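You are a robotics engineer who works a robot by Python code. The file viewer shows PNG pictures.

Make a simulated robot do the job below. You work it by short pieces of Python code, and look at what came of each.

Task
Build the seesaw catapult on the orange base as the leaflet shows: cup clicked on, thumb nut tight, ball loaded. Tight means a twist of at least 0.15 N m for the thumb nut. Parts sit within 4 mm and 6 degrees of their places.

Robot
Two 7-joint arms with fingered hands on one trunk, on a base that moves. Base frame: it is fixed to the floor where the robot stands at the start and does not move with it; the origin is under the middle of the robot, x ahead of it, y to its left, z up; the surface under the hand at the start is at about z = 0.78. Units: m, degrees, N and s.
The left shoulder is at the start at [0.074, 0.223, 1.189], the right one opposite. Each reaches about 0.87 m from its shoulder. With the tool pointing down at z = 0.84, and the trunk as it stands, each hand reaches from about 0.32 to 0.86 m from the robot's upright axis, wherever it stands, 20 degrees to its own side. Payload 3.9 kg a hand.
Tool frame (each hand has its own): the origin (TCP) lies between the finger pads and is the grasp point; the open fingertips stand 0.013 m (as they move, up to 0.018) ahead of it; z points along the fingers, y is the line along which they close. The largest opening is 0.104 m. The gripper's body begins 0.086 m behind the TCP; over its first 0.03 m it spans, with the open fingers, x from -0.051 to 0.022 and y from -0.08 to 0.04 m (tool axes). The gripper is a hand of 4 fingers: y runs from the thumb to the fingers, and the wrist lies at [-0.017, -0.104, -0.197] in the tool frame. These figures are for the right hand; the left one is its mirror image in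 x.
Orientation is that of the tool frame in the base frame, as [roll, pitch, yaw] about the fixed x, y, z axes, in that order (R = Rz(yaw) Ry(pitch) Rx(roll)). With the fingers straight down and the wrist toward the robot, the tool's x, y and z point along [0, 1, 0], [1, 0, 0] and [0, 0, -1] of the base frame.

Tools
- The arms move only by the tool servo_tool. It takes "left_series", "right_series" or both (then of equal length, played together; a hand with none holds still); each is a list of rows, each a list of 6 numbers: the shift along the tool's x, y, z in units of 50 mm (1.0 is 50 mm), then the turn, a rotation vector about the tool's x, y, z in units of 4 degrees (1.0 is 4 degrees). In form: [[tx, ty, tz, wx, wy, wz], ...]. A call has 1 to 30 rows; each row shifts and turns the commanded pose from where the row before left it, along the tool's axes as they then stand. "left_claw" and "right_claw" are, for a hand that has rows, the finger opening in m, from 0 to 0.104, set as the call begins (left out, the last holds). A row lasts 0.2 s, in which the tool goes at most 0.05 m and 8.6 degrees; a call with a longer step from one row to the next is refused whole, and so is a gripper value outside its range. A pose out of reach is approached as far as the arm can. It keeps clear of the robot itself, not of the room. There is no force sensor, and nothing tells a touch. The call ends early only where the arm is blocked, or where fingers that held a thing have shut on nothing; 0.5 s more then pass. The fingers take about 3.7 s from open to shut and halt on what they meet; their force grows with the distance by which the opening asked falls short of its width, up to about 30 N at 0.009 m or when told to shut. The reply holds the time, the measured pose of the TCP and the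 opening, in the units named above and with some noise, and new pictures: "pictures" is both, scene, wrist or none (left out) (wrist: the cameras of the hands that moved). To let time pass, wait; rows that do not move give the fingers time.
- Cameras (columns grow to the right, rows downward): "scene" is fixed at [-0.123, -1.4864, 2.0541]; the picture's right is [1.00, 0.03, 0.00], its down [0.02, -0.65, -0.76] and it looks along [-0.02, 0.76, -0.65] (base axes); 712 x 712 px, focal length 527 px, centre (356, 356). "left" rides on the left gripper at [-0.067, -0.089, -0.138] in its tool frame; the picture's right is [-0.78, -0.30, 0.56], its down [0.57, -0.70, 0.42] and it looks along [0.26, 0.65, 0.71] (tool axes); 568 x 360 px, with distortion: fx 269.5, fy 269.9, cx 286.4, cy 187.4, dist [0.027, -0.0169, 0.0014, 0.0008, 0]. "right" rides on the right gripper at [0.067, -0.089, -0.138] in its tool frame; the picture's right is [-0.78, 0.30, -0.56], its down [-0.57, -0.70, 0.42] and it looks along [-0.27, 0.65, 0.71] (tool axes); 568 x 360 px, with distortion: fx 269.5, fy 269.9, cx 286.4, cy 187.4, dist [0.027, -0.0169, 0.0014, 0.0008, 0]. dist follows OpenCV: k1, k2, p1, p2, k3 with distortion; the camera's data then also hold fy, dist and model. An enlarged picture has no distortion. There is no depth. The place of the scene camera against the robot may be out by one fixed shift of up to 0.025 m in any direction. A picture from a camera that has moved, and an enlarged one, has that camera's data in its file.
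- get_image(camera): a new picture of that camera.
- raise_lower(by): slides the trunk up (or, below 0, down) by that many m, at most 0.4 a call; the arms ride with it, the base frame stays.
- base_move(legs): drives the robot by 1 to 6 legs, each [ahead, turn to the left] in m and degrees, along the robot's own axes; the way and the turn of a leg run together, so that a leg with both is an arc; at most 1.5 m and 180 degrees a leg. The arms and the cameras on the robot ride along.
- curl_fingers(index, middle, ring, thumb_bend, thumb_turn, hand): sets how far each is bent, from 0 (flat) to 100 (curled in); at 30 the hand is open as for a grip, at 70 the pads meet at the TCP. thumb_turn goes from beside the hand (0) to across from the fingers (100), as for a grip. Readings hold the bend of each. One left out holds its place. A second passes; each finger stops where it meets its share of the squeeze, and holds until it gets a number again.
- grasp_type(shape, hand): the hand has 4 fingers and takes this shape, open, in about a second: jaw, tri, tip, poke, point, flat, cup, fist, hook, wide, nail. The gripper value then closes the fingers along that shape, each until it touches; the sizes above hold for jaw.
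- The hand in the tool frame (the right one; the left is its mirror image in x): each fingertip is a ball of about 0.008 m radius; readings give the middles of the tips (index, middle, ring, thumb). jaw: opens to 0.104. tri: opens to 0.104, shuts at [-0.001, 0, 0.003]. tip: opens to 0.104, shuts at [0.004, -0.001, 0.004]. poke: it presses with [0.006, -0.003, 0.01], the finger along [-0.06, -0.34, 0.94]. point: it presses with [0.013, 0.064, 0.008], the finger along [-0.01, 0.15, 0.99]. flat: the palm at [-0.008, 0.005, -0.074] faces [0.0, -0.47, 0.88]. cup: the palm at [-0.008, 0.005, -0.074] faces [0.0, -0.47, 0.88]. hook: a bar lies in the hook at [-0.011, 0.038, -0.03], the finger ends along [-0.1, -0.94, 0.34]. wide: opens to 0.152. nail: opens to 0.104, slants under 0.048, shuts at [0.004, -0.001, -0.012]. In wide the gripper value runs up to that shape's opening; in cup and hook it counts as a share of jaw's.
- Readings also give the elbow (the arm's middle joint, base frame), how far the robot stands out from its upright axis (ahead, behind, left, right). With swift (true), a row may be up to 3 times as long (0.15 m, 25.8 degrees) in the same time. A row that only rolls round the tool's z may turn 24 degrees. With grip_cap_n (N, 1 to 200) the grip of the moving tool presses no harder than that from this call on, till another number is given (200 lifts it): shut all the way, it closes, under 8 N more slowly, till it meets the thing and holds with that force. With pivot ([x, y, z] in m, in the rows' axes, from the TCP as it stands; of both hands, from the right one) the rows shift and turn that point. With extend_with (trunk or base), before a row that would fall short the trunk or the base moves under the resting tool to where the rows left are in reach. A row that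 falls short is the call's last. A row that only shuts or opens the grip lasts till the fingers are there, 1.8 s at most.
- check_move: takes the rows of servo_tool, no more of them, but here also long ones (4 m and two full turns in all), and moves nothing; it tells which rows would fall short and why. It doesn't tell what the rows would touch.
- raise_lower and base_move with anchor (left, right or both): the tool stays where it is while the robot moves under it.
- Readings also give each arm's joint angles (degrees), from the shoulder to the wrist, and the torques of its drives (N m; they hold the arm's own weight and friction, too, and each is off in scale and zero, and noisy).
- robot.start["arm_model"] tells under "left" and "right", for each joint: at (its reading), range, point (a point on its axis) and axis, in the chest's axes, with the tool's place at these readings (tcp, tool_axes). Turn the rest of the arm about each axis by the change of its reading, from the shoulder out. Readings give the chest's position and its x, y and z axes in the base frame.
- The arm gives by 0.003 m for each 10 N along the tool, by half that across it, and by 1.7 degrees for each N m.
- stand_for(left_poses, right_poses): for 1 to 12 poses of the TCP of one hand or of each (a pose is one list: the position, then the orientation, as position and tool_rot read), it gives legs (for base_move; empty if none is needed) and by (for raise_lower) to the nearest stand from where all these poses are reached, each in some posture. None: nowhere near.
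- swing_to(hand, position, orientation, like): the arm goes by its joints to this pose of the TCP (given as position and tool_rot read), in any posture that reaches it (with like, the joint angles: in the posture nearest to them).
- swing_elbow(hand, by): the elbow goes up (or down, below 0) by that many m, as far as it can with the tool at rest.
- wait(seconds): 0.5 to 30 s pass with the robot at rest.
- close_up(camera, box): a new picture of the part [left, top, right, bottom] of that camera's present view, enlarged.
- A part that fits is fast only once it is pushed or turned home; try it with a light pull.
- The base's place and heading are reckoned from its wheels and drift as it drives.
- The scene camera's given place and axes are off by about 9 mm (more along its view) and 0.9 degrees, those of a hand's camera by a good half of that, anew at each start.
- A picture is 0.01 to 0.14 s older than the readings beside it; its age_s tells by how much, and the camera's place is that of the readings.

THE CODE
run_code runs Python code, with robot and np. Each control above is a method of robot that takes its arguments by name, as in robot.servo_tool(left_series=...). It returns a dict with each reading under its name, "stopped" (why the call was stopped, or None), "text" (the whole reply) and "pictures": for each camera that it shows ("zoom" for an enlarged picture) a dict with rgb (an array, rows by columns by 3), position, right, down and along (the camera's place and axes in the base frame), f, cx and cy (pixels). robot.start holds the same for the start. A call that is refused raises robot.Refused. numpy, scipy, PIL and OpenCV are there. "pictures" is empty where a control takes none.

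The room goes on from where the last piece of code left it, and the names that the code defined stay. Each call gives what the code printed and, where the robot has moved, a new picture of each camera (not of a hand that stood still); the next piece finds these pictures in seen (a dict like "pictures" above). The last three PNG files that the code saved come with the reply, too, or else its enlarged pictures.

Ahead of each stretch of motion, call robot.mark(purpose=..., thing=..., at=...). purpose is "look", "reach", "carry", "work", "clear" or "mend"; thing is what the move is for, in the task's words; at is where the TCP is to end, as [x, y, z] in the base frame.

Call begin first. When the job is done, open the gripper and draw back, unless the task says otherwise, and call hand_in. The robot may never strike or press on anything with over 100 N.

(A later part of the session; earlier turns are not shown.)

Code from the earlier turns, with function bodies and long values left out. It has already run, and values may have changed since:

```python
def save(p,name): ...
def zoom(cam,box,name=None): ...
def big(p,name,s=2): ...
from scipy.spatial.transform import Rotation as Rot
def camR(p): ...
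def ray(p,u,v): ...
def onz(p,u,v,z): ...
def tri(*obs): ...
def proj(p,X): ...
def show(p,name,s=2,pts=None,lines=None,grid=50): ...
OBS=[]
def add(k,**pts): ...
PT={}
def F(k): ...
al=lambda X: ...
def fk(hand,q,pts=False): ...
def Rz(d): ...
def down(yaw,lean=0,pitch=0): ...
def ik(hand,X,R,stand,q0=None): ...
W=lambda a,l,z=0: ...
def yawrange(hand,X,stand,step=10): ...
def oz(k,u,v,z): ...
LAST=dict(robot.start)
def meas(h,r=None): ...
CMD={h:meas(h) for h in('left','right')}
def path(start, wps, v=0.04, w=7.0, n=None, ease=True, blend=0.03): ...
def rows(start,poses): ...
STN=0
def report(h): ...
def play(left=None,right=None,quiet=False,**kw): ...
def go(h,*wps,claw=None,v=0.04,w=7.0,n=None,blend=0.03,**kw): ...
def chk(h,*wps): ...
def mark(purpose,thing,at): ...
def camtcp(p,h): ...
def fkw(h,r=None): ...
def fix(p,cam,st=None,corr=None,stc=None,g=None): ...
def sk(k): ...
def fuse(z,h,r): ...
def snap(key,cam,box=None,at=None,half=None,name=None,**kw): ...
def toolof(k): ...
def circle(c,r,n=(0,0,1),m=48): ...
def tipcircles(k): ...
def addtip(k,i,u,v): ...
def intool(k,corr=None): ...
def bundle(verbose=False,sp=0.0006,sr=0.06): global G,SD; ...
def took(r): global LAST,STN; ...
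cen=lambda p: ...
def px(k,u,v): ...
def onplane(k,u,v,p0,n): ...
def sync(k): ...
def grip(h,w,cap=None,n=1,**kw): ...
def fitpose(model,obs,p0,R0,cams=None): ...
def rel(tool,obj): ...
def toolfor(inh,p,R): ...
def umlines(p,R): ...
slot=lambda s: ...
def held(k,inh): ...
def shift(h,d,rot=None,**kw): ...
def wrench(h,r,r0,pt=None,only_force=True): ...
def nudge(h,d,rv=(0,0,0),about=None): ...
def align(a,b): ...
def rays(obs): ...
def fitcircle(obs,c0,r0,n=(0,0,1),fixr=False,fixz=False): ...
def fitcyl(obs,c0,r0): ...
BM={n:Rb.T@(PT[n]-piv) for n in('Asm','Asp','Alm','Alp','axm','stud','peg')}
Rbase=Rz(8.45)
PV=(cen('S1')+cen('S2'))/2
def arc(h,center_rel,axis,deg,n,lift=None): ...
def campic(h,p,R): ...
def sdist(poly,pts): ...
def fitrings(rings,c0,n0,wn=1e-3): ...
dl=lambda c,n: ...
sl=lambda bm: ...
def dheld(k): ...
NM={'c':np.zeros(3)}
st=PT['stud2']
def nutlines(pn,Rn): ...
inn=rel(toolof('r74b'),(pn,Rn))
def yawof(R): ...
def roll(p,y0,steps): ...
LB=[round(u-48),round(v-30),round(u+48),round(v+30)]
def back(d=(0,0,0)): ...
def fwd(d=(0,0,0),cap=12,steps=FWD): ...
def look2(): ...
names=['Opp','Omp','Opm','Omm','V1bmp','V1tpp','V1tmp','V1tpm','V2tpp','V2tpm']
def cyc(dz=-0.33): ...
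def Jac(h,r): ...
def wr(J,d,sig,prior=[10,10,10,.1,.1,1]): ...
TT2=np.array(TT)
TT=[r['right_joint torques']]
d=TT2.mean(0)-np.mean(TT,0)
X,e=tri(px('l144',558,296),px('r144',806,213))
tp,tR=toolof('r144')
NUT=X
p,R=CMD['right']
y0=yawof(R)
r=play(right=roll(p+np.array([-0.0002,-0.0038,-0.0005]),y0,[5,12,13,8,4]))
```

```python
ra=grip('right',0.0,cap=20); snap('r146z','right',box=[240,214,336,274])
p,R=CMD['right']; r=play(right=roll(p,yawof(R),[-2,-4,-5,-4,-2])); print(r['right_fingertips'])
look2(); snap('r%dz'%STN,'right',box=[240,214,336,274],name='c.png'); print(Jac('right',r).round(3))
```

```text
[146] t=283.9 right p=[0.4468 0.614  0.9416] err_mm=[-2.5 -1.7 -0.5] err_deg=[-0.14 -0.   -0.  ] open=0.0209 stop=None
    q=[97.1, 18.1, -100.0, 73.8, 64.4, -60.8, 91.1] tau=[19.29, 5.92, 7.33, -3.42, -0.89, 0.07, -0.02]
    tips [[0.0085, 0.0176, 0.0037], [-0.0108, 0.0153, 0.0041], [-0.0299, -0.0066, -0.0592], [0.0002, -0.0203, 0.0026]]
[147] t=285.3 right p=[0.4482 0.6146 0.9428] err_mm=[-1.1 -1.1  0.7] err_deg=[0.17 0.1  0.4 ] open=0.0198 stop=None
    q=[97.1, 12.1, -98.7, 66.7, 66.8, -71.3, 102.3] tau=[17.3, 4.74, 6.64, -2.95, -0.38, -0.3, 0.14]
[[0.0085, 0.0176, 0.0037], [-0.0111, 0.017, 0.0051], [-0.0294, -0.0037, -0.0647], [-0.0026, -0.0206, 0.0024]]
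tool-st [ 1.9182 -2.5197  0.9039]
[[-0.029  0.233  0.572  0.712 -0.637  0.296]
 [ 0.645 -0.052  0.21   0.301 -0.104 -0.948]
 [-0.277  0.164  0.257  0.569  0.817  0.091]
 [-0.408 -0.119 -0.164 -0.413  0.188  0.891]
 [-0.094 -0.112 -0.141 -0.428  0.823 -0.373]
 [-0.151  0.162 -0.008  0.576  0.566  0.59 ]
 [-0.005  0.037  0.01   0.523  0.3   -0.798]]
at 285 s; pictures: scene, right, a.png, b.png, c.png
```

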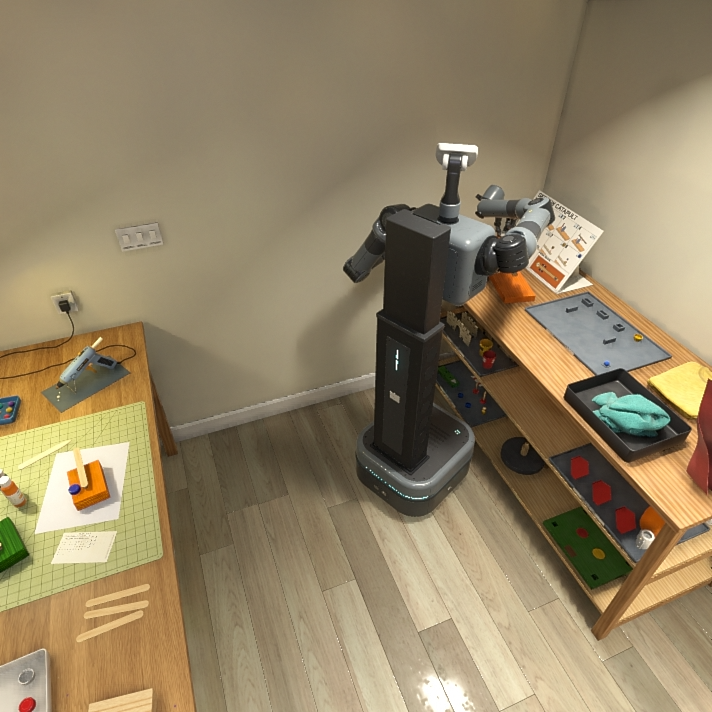

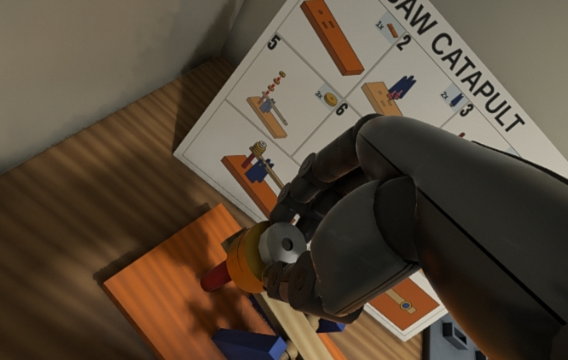

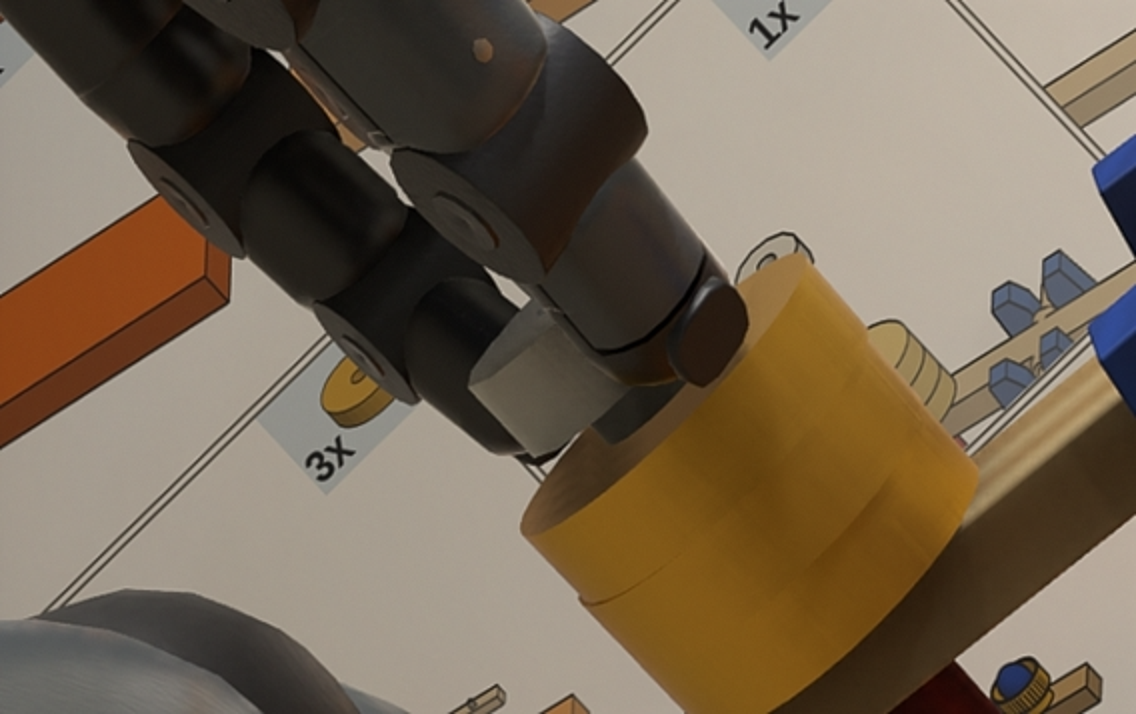

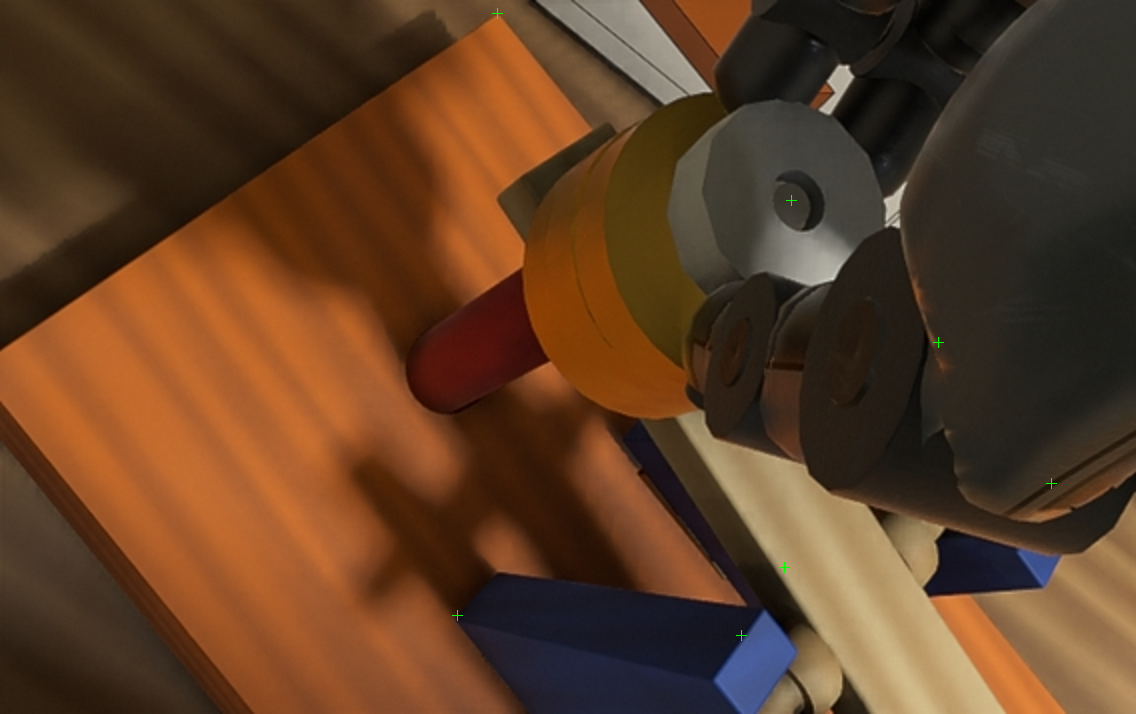

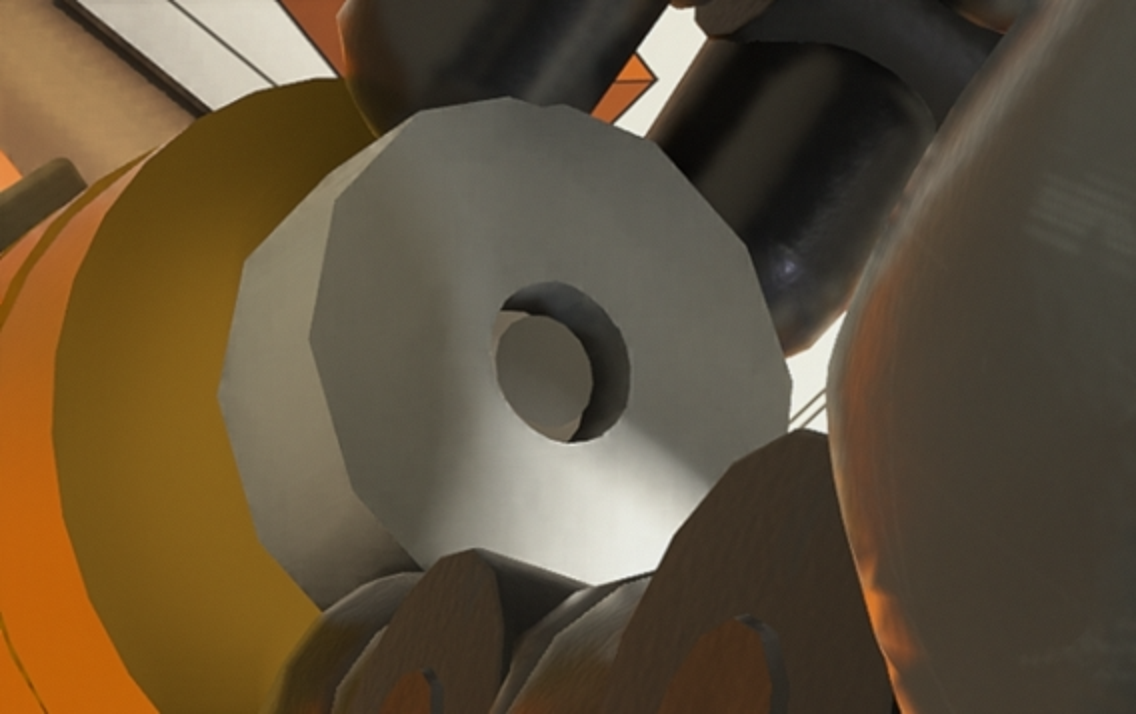

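```python
TT=[LAST['right_joint torques']]
r=robot.wait(seconds=0.5); TT.append(r['right_joint torques']); TT3=np.array(TT); print(TT3)
def phase(k,uvs,c_uv,z,n,zc=None):
    c=oz(k,*c_uv,NUT[2]); A=[]
    for uv in uvs:
        x=oz(k,*uv,z)-c; A.append((round(np.degrees(np.arctan2(x[1],x[0]))%(360/n),1),round(np.hypot(x[0],x[1])*1000,1)))
    return A
print('nut 145',phase('r145z',[(299,261),(346,140),(444,76),(566,85),(677,158),(754,278),(777,413),(316,412)],(546,342),NUT[2],12))
print('nut 147',phase('r147z',[(309,340),(335,203),(416,113),(651,139),(744,243),(791,380),(353,495)],(561,362),NUT[2],12))
print('disc 145',phase('r145z',[(34,406),(39,324),(306,57),(245,71),(187,94)],(546,342),NUT[2]-.0146,1))
print('disc 147',phase('r147z',[(52,436),(57,352),(64,519),(259,91),(204,115)],(561,362),NUT[2]-.0146,1))
for k,a,b in (('r145',(678,512),(757,712)),('r145',(819,556),(878,712)),('r147',(677,418),(862,712)),('r147',(866,504),(1003,712))):
    x=oz(k,*a,0.8987)-oz(k,*b,0.8987); print(k,np.degrees(np.arctan2(x[1],x[0]))-90-8.45)
```

```text
[[17.3   4.74  6.64 -2.95 -0.38 -0.3   0.14]
 [17.7   5.03  6.33 -2.83 -0.46 -0.21  0.08]]
nut 145 [(np.float64(1.5), np.float64(15.0)), (np.float64(2.2), np.float64(15.1)), (np.float64(2.2), np.float64(15.1)), (np.float64(1.4), np.float64(15.1)), (np.float64(1.3), np.float64(15.2)), (np.float64(1.4), np.float64(15.2)), (np.float64(2.5), np.float64(15.1)), (np.float64(1.3), np.float64(15.0))]
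nut 147 [(np.float64(26.4), np.float64(15.1)), (np.float64(27.0), np.float64(15.0)), (np.float64(27.2), np.float64(15.0)), (np.float64(26.6), np.float64(15.3)), (np.float64(26.9), np.float64(15.3)), (np.float64(26.9), np.float64(15.2)), (np.float64(26.6), np.float64(15.3))]
disc 145 [(np.float64(165.3), np.float64(22.5)), (np.float64(154.0), np.float64(22.3)), (np.float64(85.7), np.float64(21.4)), (np.float64(97.3), np.float64(21.4)), (np.float64(108.7), np.float64(21.6))]
disc 147 [(np.float64(149.7), np.float64(22.3)), (np.float64(138.1), np.float64(22.1)), (np.float64(160.8), np.float64(22.4)), (np.float64(80.7), np.float64(21.4)), (np.float64(91.7), np.float64(21.5))]
r145 -2.529947534896902
r145 -5.0119907436442865
r147 -7.617109214051165
r147 -6.742715338917616
at 286 s; pictures: scene
```

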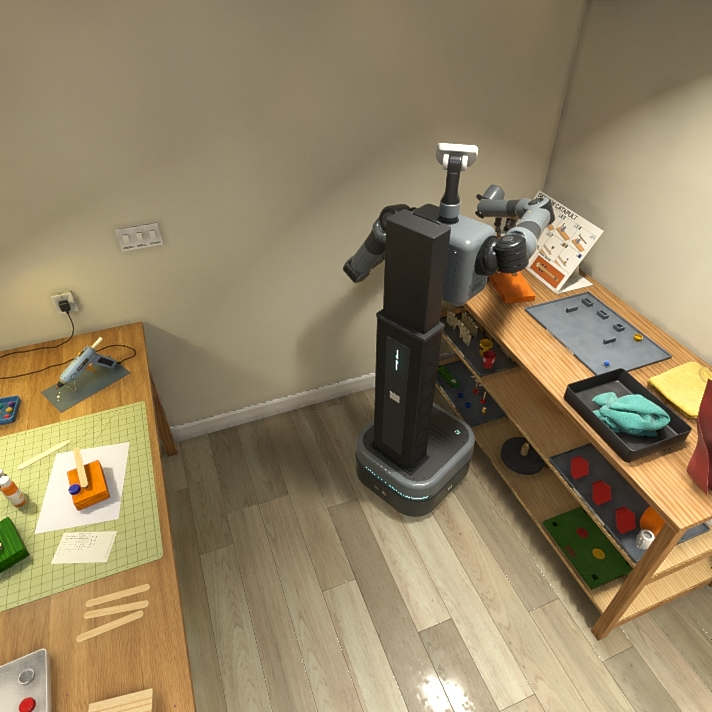

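```python
p,R=CMD['right']; r=play(right=roll(p,yawof(R),[-2,-4,-4,-2])); print(r['right_fingertips']); T4=np.array(r['right_joint torques'])
snap('r148','right',box=[110,200,362,360]); snap('r148z','right',box=[240,214,336,274],name='a.png')
snap('l148w','left',box=[190,40,410,180],name='b.png',pts=[PT[n] for n in names])
mark('clear','thumb nut',CMD['right'][0])
r=grip('right',0.048); d=T4-np.array(r['right_joint torques']); d[6]=T4[6]+0.02; print(d,wr(Jac('right',r),d,[.5,.5,.3,.3,.08,.08,.03]))
snap('r149','right',box=[110,200,362,360]); snap('r149z','right',box=[240,214,336,274]); snap('l149','left',box=LB)
snap('l149w','left',box=[190,40,410,180],name='c.png',pts=[PT[n] for n in names])
```

```text
[148] t=287.0 right p=[0.4484 0.6131 0.9429] err_mm=[-0.9 -2.6  0.8] err_deg=[0.07 0.13 0.5 ] open=0.0202 stop=None
    q=[96.7, 6.1, -97.7, 58.2, 69.5, -78.5, 108.3] tau=[18.57, 4.62, 6.06, -3.43, -0.87, 0.28, 0.25]
[[0.0074, 0.0188, 0.0043], [-0.0114, 0.0149, 0.0038], [-0.0294, -0.0037, -0.0647], [-0.0017, -0.0196, 0.0023]]
[149] t=288.4 right p=[0.4475 0.6141 0.943 ] err_mm=[-1.8 -1.6  0.9] err_deg=[ 0.03 -0.1   0.3 ] open=0.0482 stop=None
    q=[96.8, 5.8, -97.6, 58.0, 69.5, -78.8, 108.6] tau=[19.0, 5.91, 5.48, -3.39, -1.11, -0.06, -0.03]
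    tips [[0.0106, 0.032, 0.0039], [-0.0107, 0.0313, 0.0037], [-0.0294, -0.0073, -0.0555], [0.0, -0.0331, 0.0019]]
[-0.43 -1.29  0.58 -0.04  0.24  0.34  0.27] (array([-1.391,  1.744, -1.012, -0.019,  0.019, -0.288]), array([0.533, 0.705, 0.709, 0.098, 0.085, 0.064]), array([ 0.19,  0.36, -0.17,  0.34, -0.01,  0.01,  0.  ]))
at 288 s; pictures: scene, right, a.png, b.png, c.png
```

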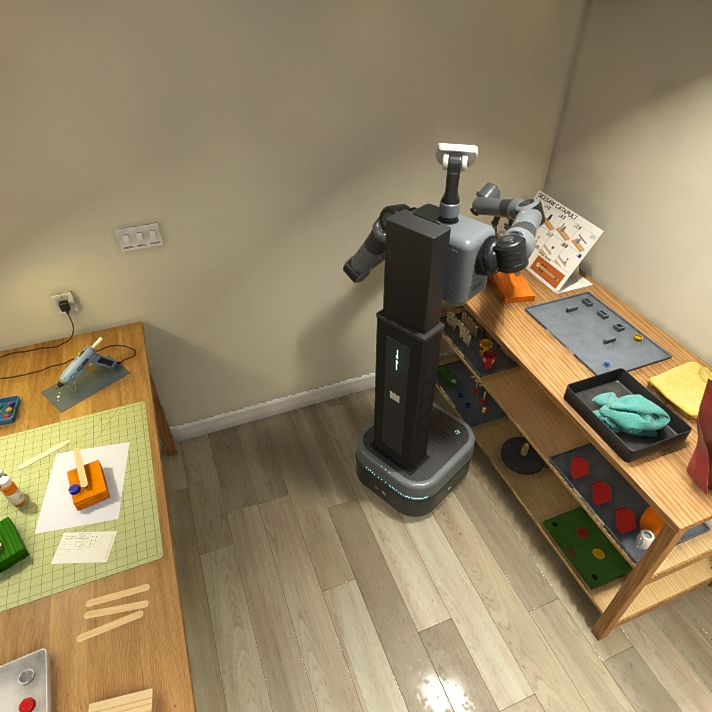

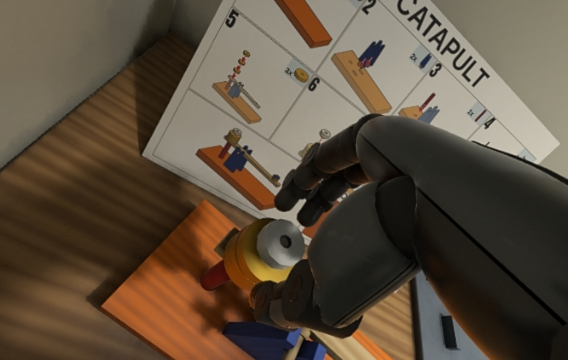

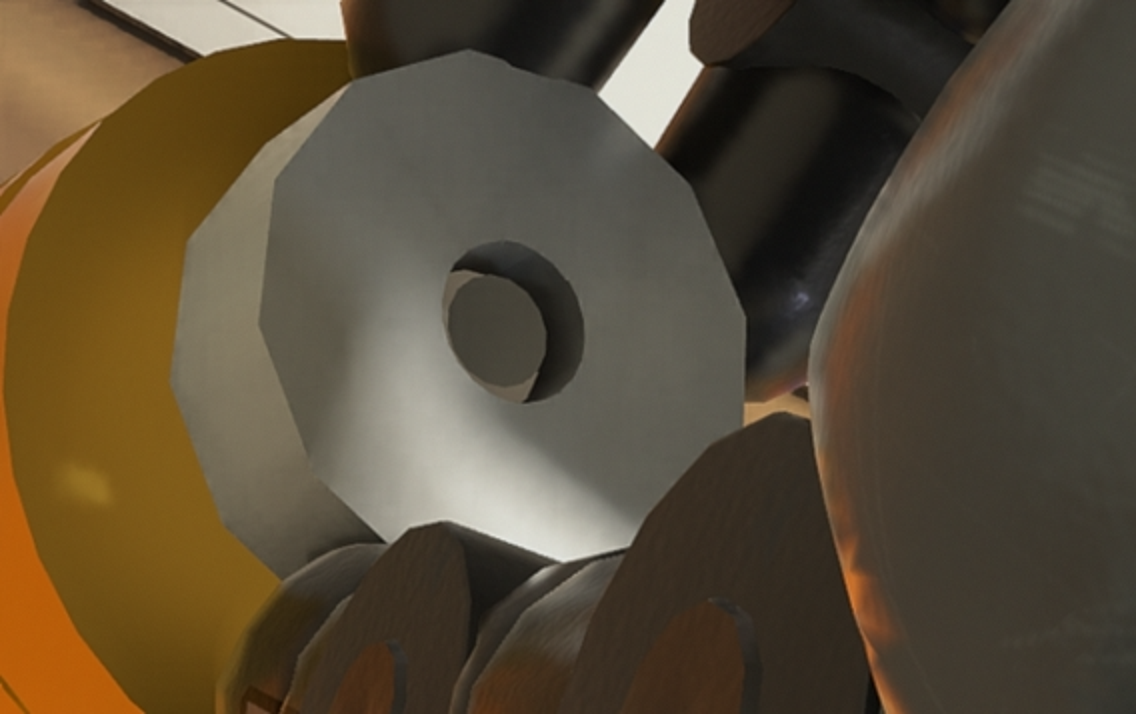

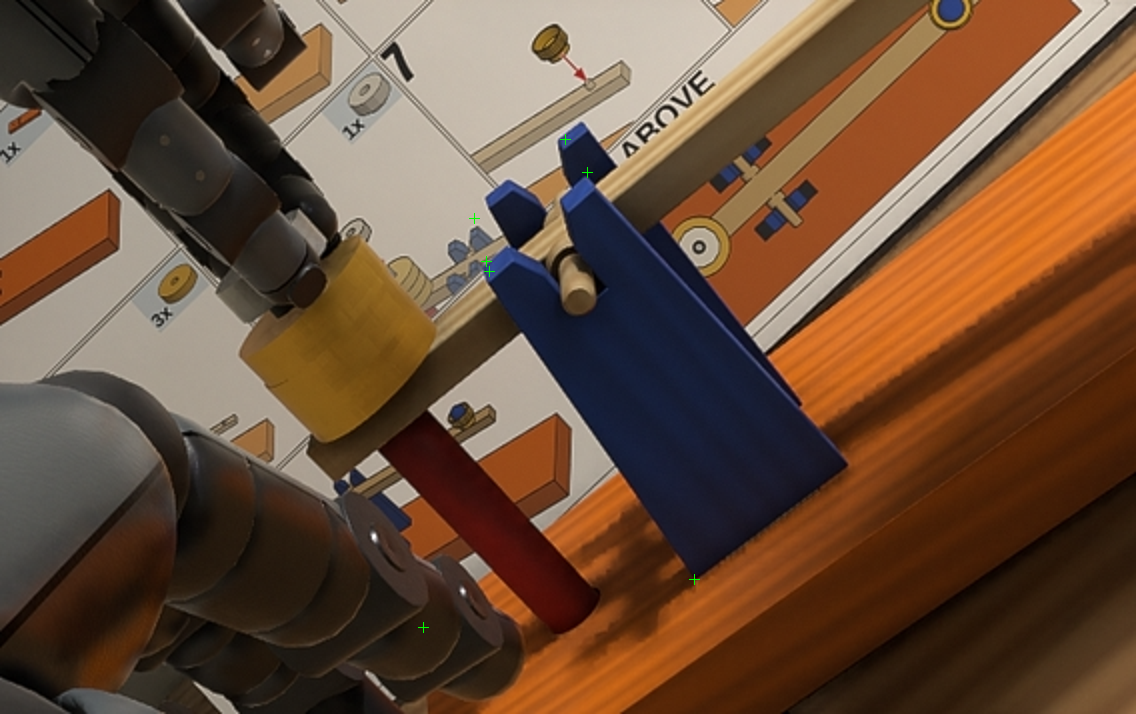

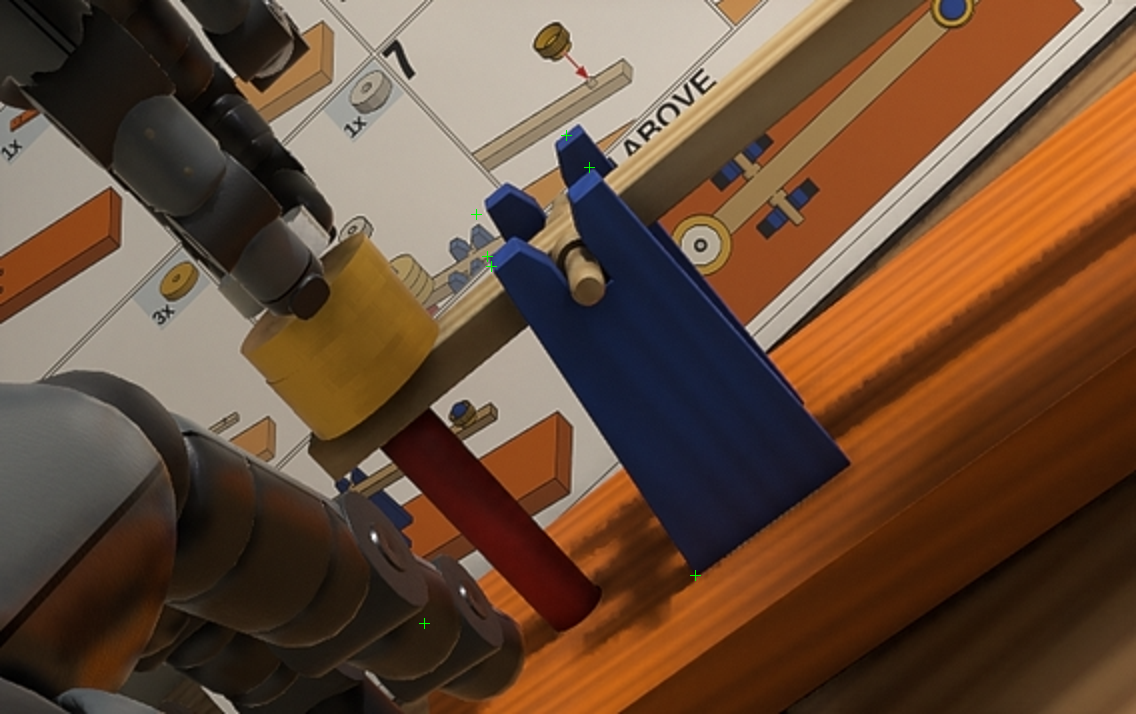

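```python
snap('r149f','right',name='a.png',pts=[PT[n] for n in names]); show(F('r149'),'b.png',2,pts=[PT[n] for n in names])
print(BM)
snap('s149','scene',box=[470,230,690,450],name='c.png')
```

```text
{'Asm': array([-0.0098,  0.0877,  0.0051]), 'Asp': array([0.0098, 0.0879, 0.0051]), 'Alm': array([-0.0094, -0.21  ,  0.0051]), 'Alp': array([ 0.0094, -0.2096,  0.0052]), 'axm': array([-0.038, -0.   ,  0.   ]), 'stud': array([0.0001, 0.062 , 0.0485]), 'peg': array([-0.0001, -0.1778,  0.0118]), 'sb': array([0.    , 0.062 , 0.0052])}
at 288 s; pictures: a.png, b.png, c.png
```

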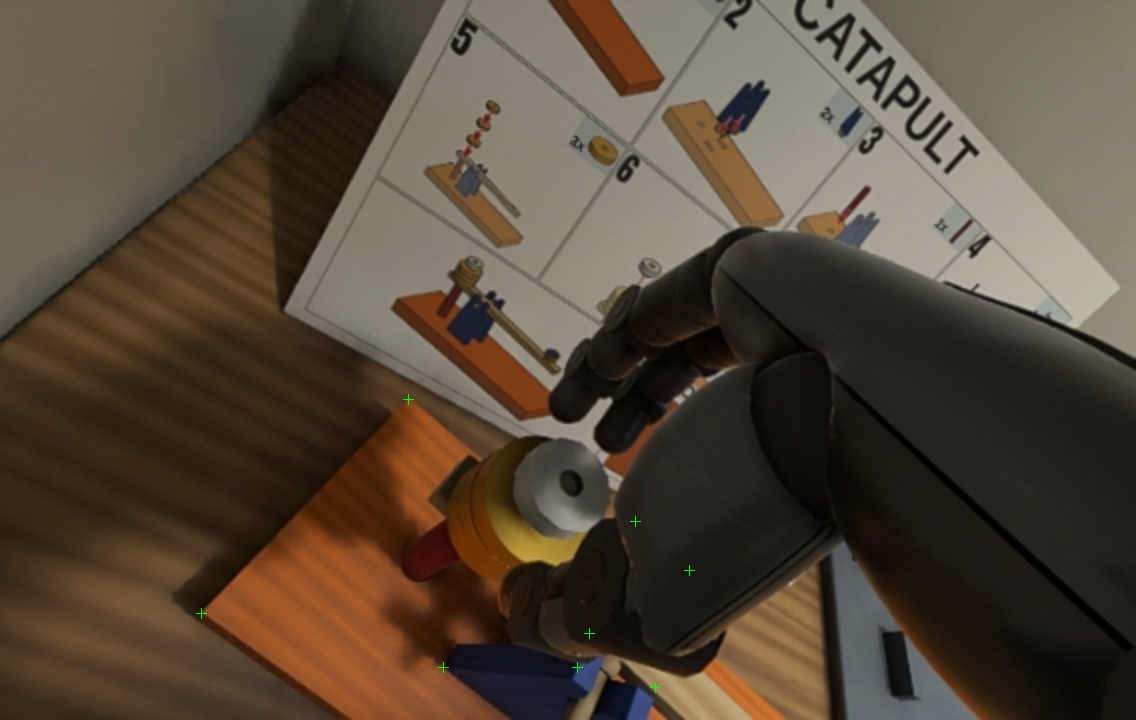

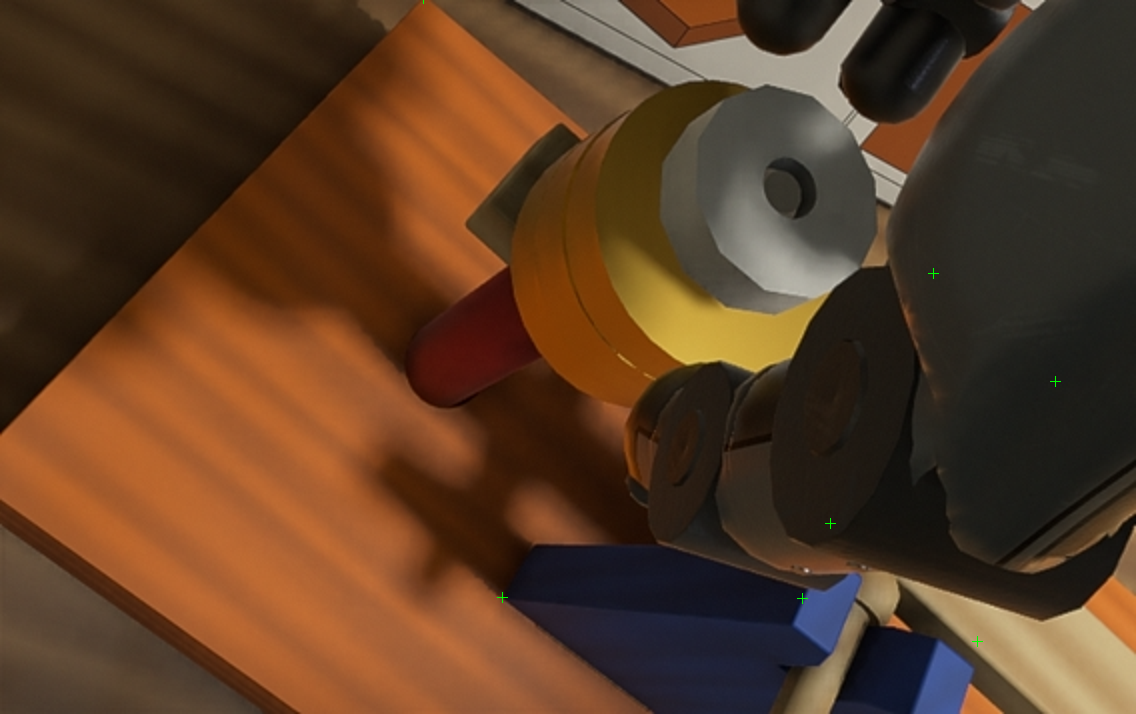

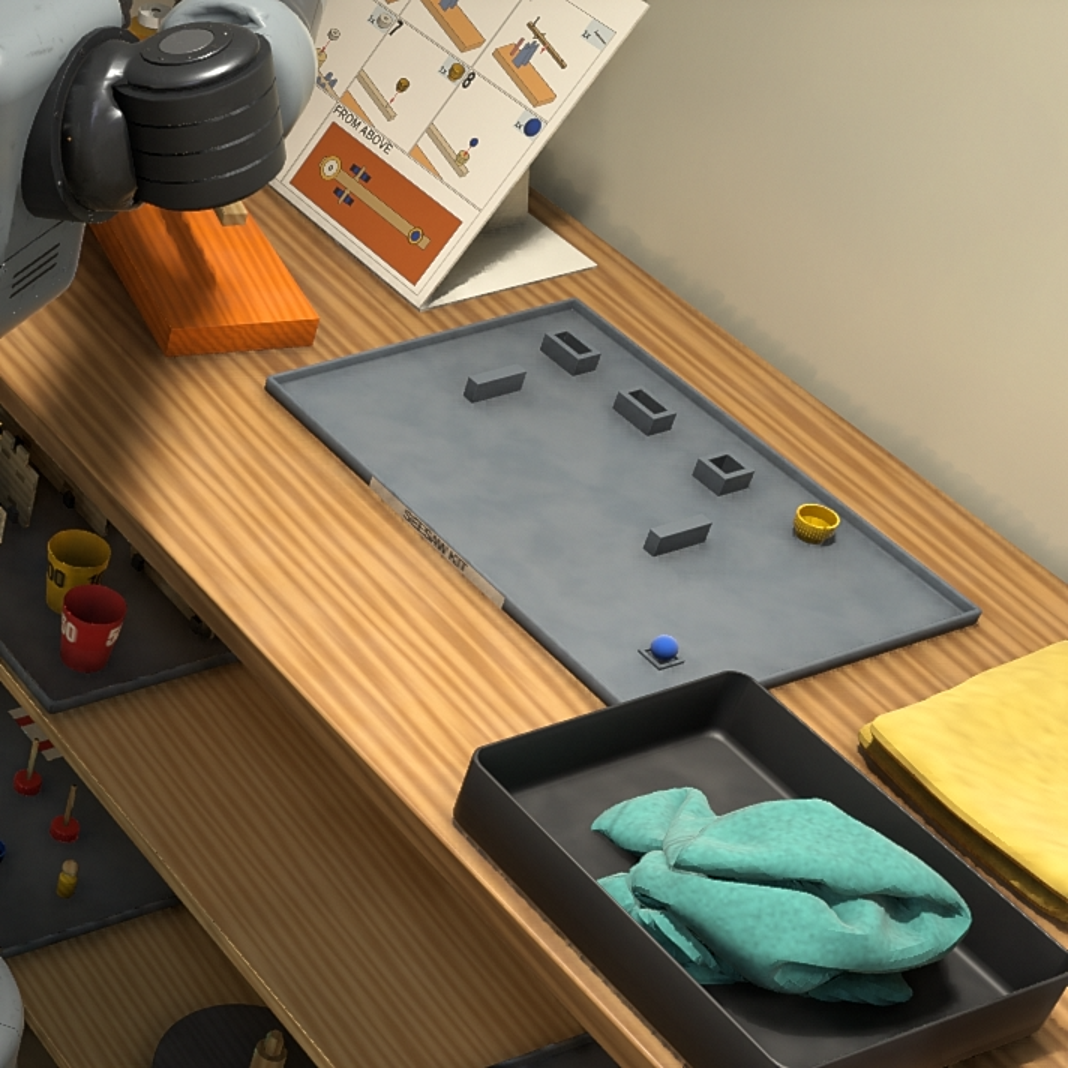

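```python
for uv in ((575,300),(980,611),(832,497),(975,618),(770,681),(618,697),(505,598)): print(uv,al(oz('s149',*uv,0.790)))
print('cup',al(PT['cup']),al(oz('s149',816,517,0.802)),'ball',al(PT['ball']),al(oz('s149',664,646,0.793)))
print('black',[al(oz('s149',*uv,0.83)) for uv in ((478,748),(735,672))])
print('beam end',Rbase.T@(oz('s149',233,212,0.898)-PV)*1000)
def Rx(a): return Rot.from_euler('x',a,degrees=True).as_matrix()
def BF(uvw,th=0,R=None):
    Q=Rbase@Rx(th); p=PV+Q@np.array(uvw,float)
    return p if R is None else (p,Q@R)
RL=down(0,0,-45)
Lpre=BF([-0.040,-0.085,0.030],0,RL); print(Lpre[0])
chk('left',Lpre,BF([-0.011,-0.085,0.008],0,RL),BF([-0.011,-0.085,0.008],22,RL))
cup=PT['cup']
for yw in (30,50,70):
    print(yw); chk('right',(CMD['right'][0]+[0,0,.045],down(20)),(W(.66,.10,.975),down((20+yw)/2)),(cup+[0,0,.07],down(yw)),(cup,down(yw)))
    print(ik('right',cup,down(yw),(0.088,0.0405,48.2,1.188),LAST['right_joint angles']))
```

```text
(575, 300) [0.8837 0.0411 0.79  ]
(980, 611) [ 0.8816 -0.404   0.79  ]
(832, 497) [ 0.8826 -0.2564  0.79  ]
(975, 618) [ 0.8719 -0.4086  0.79  ]
(770, 681) [ 0.6806 -0.4054  0.79  ]
(618, 697) [ 0.5674 -0.3776  0.79  ]
(505, 598) [ 0.5648 -0.2583  0.79  ]
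cup [ 0.8394 -0.2814  0.8022] [ 0.8374 -0.2811  0.802 ] ball [ 0.6328 -0.3503  0.7926] [ 0.6335 -0.3486  0.793 ]
black [array([ 0.4035, -0.4125,  0.83  ]), array([ 0.6205, -0.418 ,  0.83  ])]
beam end [ -16.7193 -202.9952    5.3   ]
[0.4312 0.4661 0.9227]
every row is in reach
left fingertips at the last pose, as now bent (base frame): [[0.506, 0.454, 0.901], [0.504, 0.475, 0.909], [0.498, 0.496, 0.921], [0.415, 0.483, 0.829]]
30
every row is in reach
right fingertips at the last pose, as now bent (base frame): [[0.904, 0.099, 0.798], [0.915, 0.081, 0.798], [0.891, 0.045, 0.857], [0.853, 0.058, 0.8]]
(array([ 39.6965,  89.7959, -79.9306,  87.4709,  51.1215, -18.7726,  62.7968]), np.float64(0.0023870404778671933))
50
every row is in reach
right fingertips at the last pose, as now bent (base frame): [[0.895, 0.106, 0.798], [0.911, 0.092, 0.798], [0.901, 0.05, 0.857], [0.861, 0.049, 0.8]]
(array([ 41.441 ,  88.4829, -74.7091,  81.8152, 102.0501, -18.5582,  -3.8714]), np.float64(0.0011174138860456796))
70
every row is in reach
right fingertips at the last pose, as now bent (base frame): [[0.883, 0.108, 0.798], [0.903, 0.101, 0.798], [0.908, 0.058, 0.857], [0.871, 0.044, 0.8]]
(array([ 37.5637,  82.2289, -60.9266,  66.6684, 128.7803, -37.0608, -51.527 ]), np.float64(0.005963879964158101))
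at 288 s; pictures: scene
```

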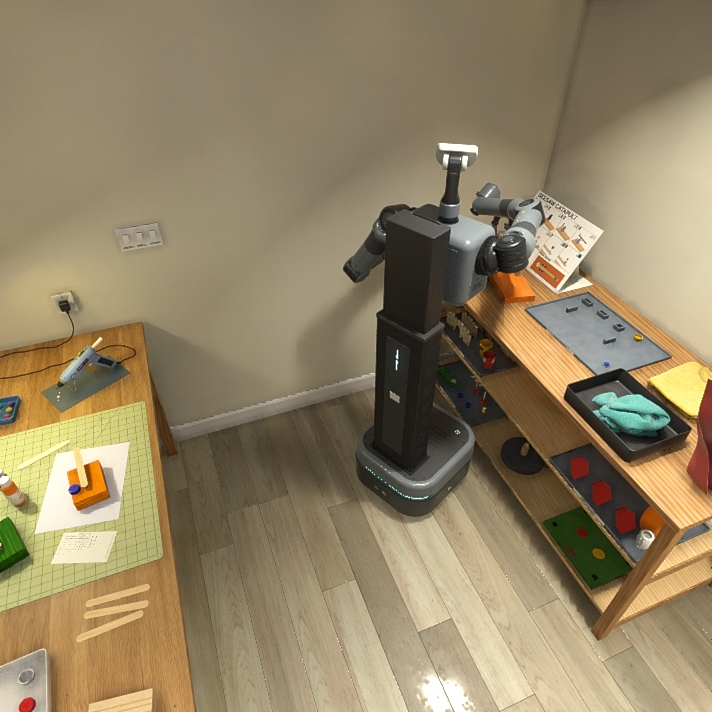

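```python
Rc=down(40); hov=cup+[0,0,0.04]
mark('reach','cup',cup)
p0=CMD['right'][0]
PR=path(CMD['right'],[(p0+[0.002,-0.002,.055],down(19)),(W(.68,.10,.98),down(28)),(cup+[-0.012,0.012,.085],down(39)),(hov,Rc)],v=0.04,w=7)
PL=[CMD['left']]*7+path(CMD['left'],[Lpre],n=len(PR)-7); print(len(PR))
print(robot.check_move(right_series=rows(CMD['right'],PR),left_series=rows(CMD['left'],PL))['text'])
r=play(left=PL,right=PR,left_claw=0.006)
snap('r150','right',at=cup,half=110,name='a.png',pts=[PT[n] for n in PT if n[:2] in('H3','B2') or n in('cup','ball')])
snap('r150z','right',at=cup-[0,0,.006],half=48,name='b.png')
snap('l150','left',name='c.png',pts=[PT[n] for n in names])
```

```text
22
every row is in reach
left fingertips at the last pose, as now bent (base frame): [[0.475, 0.46, 0.962], [0.473, 0.483, 0.962], [0.467, 0.507, 0.965], [0.389, 0.46, 0.88]]
right fingertips at the last pose, as now bent (base frame): [[0.9, 0.103, 0.838], [0.913, 0.087, 0.838], [0.896, 0.047, 0.897], [0.857, 0.053, 0.84]]
[150] t=293.3 left p=[0.4301 0.4659 0.9235] err_mm=[-1.1 -0.2  0.8] err_deg=[-0.01  0.1  -0.15] open=0.0057 stop=None
    q=[-5.4, 13.0, -23.4, 123.6, 33.2, -33.5, -20.7] tau=[6.92, -1.99, 1.37, 8.75, -0.39, 1.2, -0.02]
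[150] t=293.3 right p=[0.8807 0.0736 0.8426] err_mm=[-1.4 -1.5  0.4] err_deg=[0.08 0.06 0.  ] open=0.0481 stop=None
    q=[77.3, 93.5, -120.1, 90.4, 78.4, -9.7, 37.3] tau=[11.56, 5.88, 6.93, -3.93, -0.42, 0.83, -0.05]
at 293 s; pictures: scene, right, left, a.png, b.png, c.png
```

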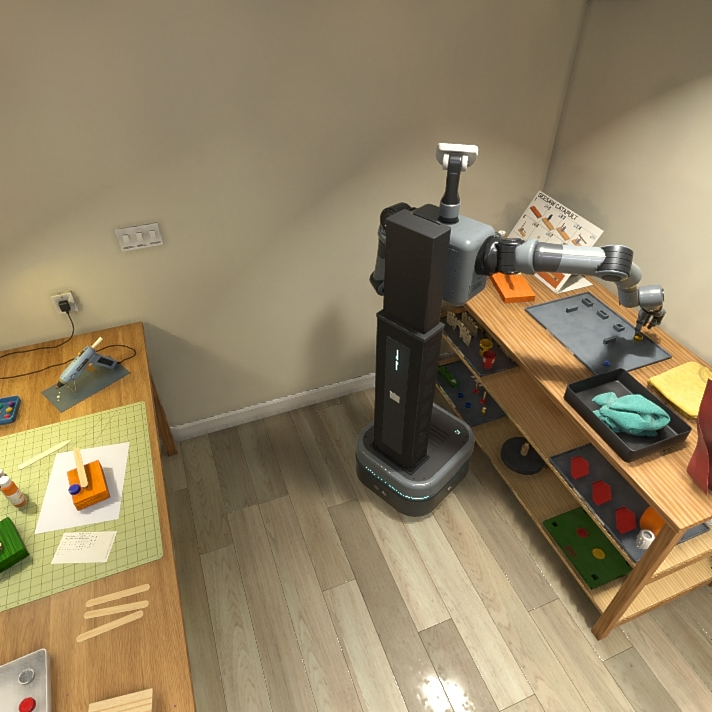

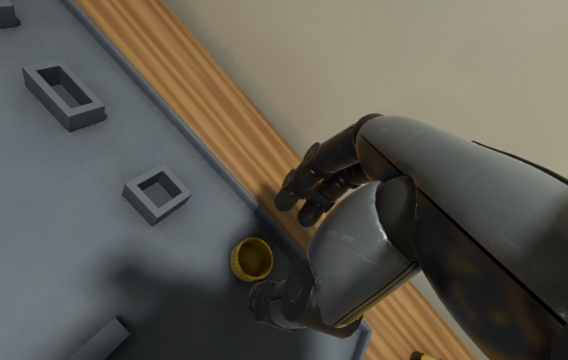

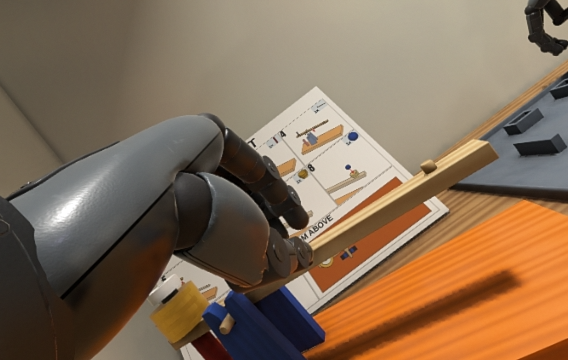

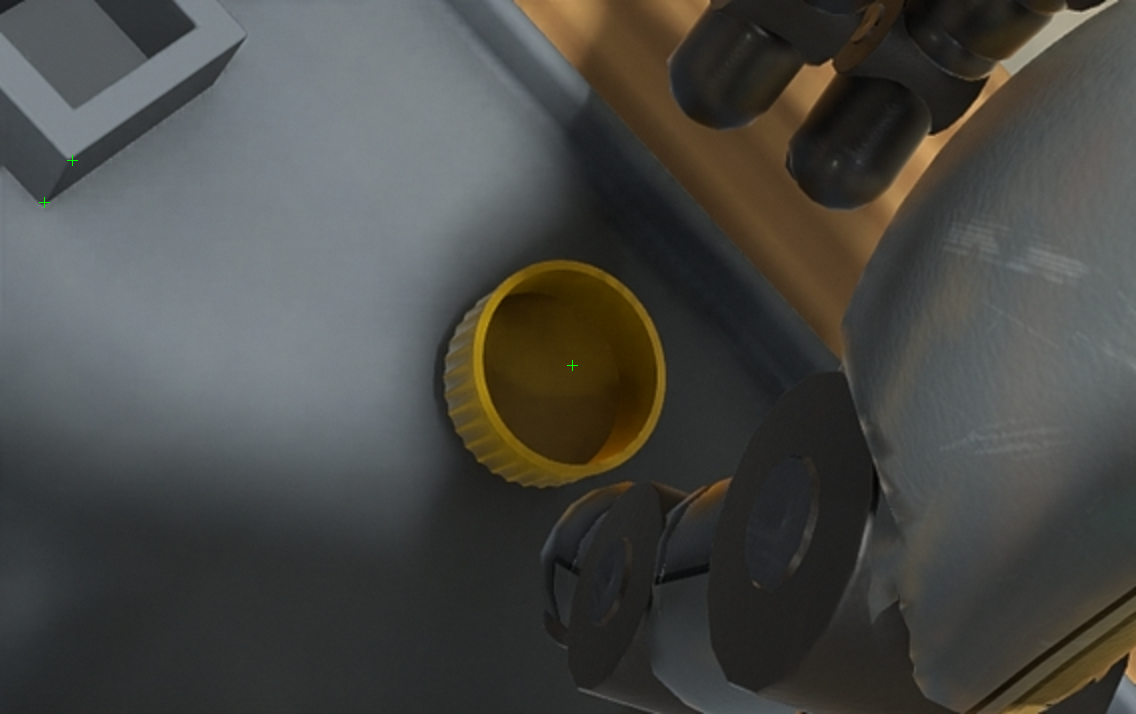

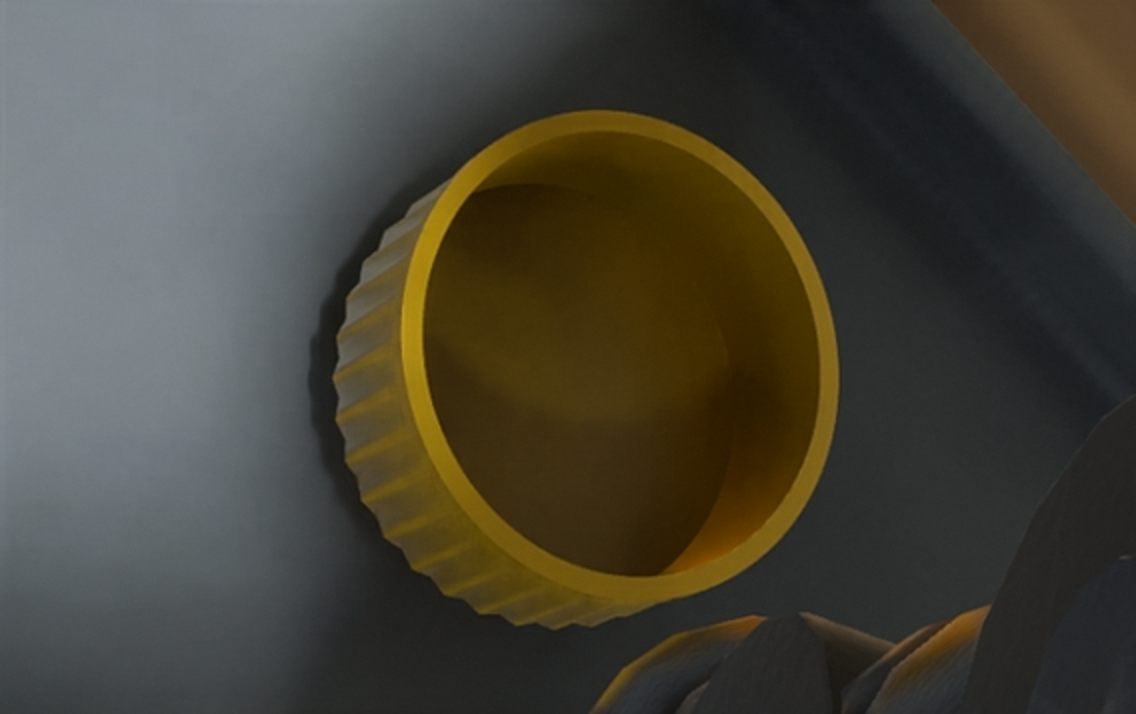

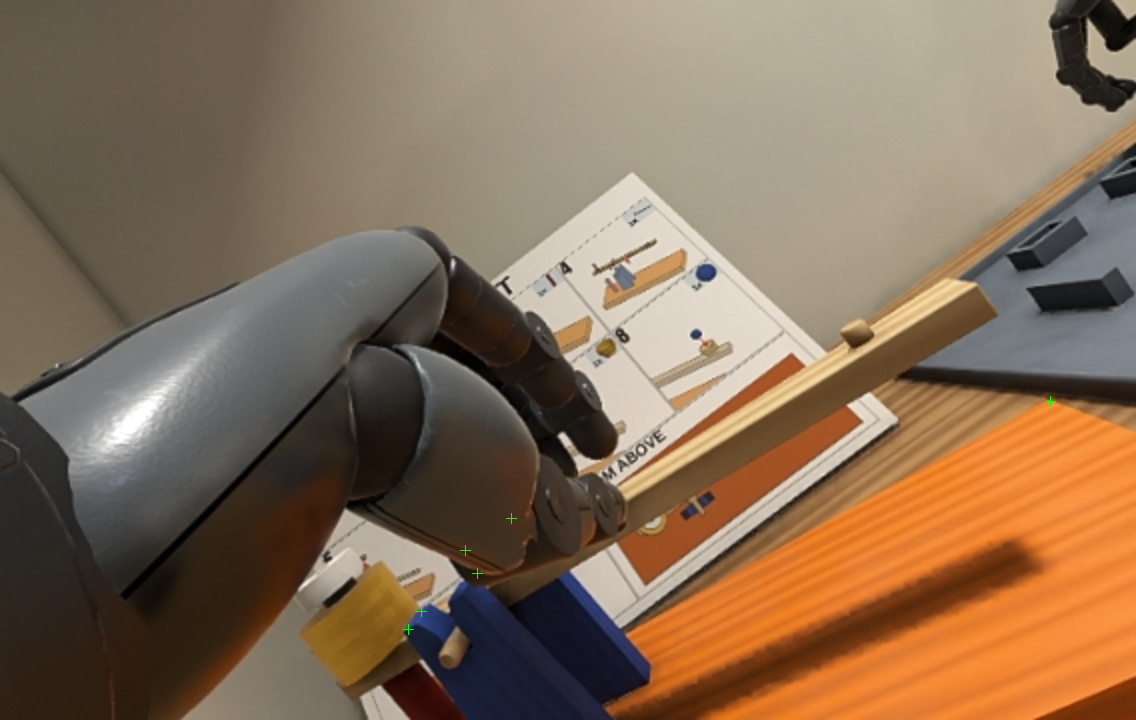

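```python
print([(n,((proj(F('r150'),PT[n])[0]+.5)*2-.5).round()) for n in PT if n[:2]=='H3'])
snap('r150b','right',box=[10,40,250,240],name='a.png',pts=[PT[n] for n in PT if n[:2] in('H3','H2')])
print([(n,((proj(F('r150b'),PT[n])[0]+.5)*2-.5).round()) for n in PT if n[:2] in('H3','H2')])
snap('l150a','left',box=[390,120,548,220],name='b.png',pts=[PT[n] for n in names])
snap('l150b','left',box=[145,240,335,360],name='c.png',pts=[PT[n] for n in names])
J=Jac('right',LAST); dq=np.linalg.pinv(J)@np.array([0,0,-.04,0,0,0]); print(np.degrees(dq), np.linalg.svd(J)[1], LAST['left_fingertips'],LAST['right_elbow'],LAST['chest position'])
```

```text
[('H3bmm', array([ 45., 203.])), ('H3bmp', array([-108.,   38.])), ('H3tmm', array([ 73., 161.])), ('H3tmp', array([-98., -19.])), ('H3tpp', array([ 102., -125.]))]
[('H2bmm', array([311., 330.])), ('H2bmp', array([155., 164.])), ('H3bmm', array([604., 665.])), ('H3bmp', array([499., 551.])), ('H3tmm', array([624., 636.])), ('H3tmp', array([506., 512.])), ('H3tpp', array([644., 439.]))]
Traceback (most recent call last):
  File "code129", line 6, in <module>
    J=Jac('right',LAST); dq=np.linalg.pinv(J)@np.array([0,0,-.04,0,0,0]); print(np.degrees(dq), np.linalg.svd(J)[1], LAST['left_fingertips'],LAST['right_elbow'],LAST['chest position'])
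                            ~~~~~~~~~~~~~~~~~^~~~~~~~~~~~~~~~~~~~~~~~~~~
ValueError: matmul: Input operand 1 has a mismatch in its core dimension 0, with gufunc signature (n?,k),(k,m?)->(n?,m?) (size 6 is different from 7)
at 293 s; pictures: a.png, b.png, c.png
```

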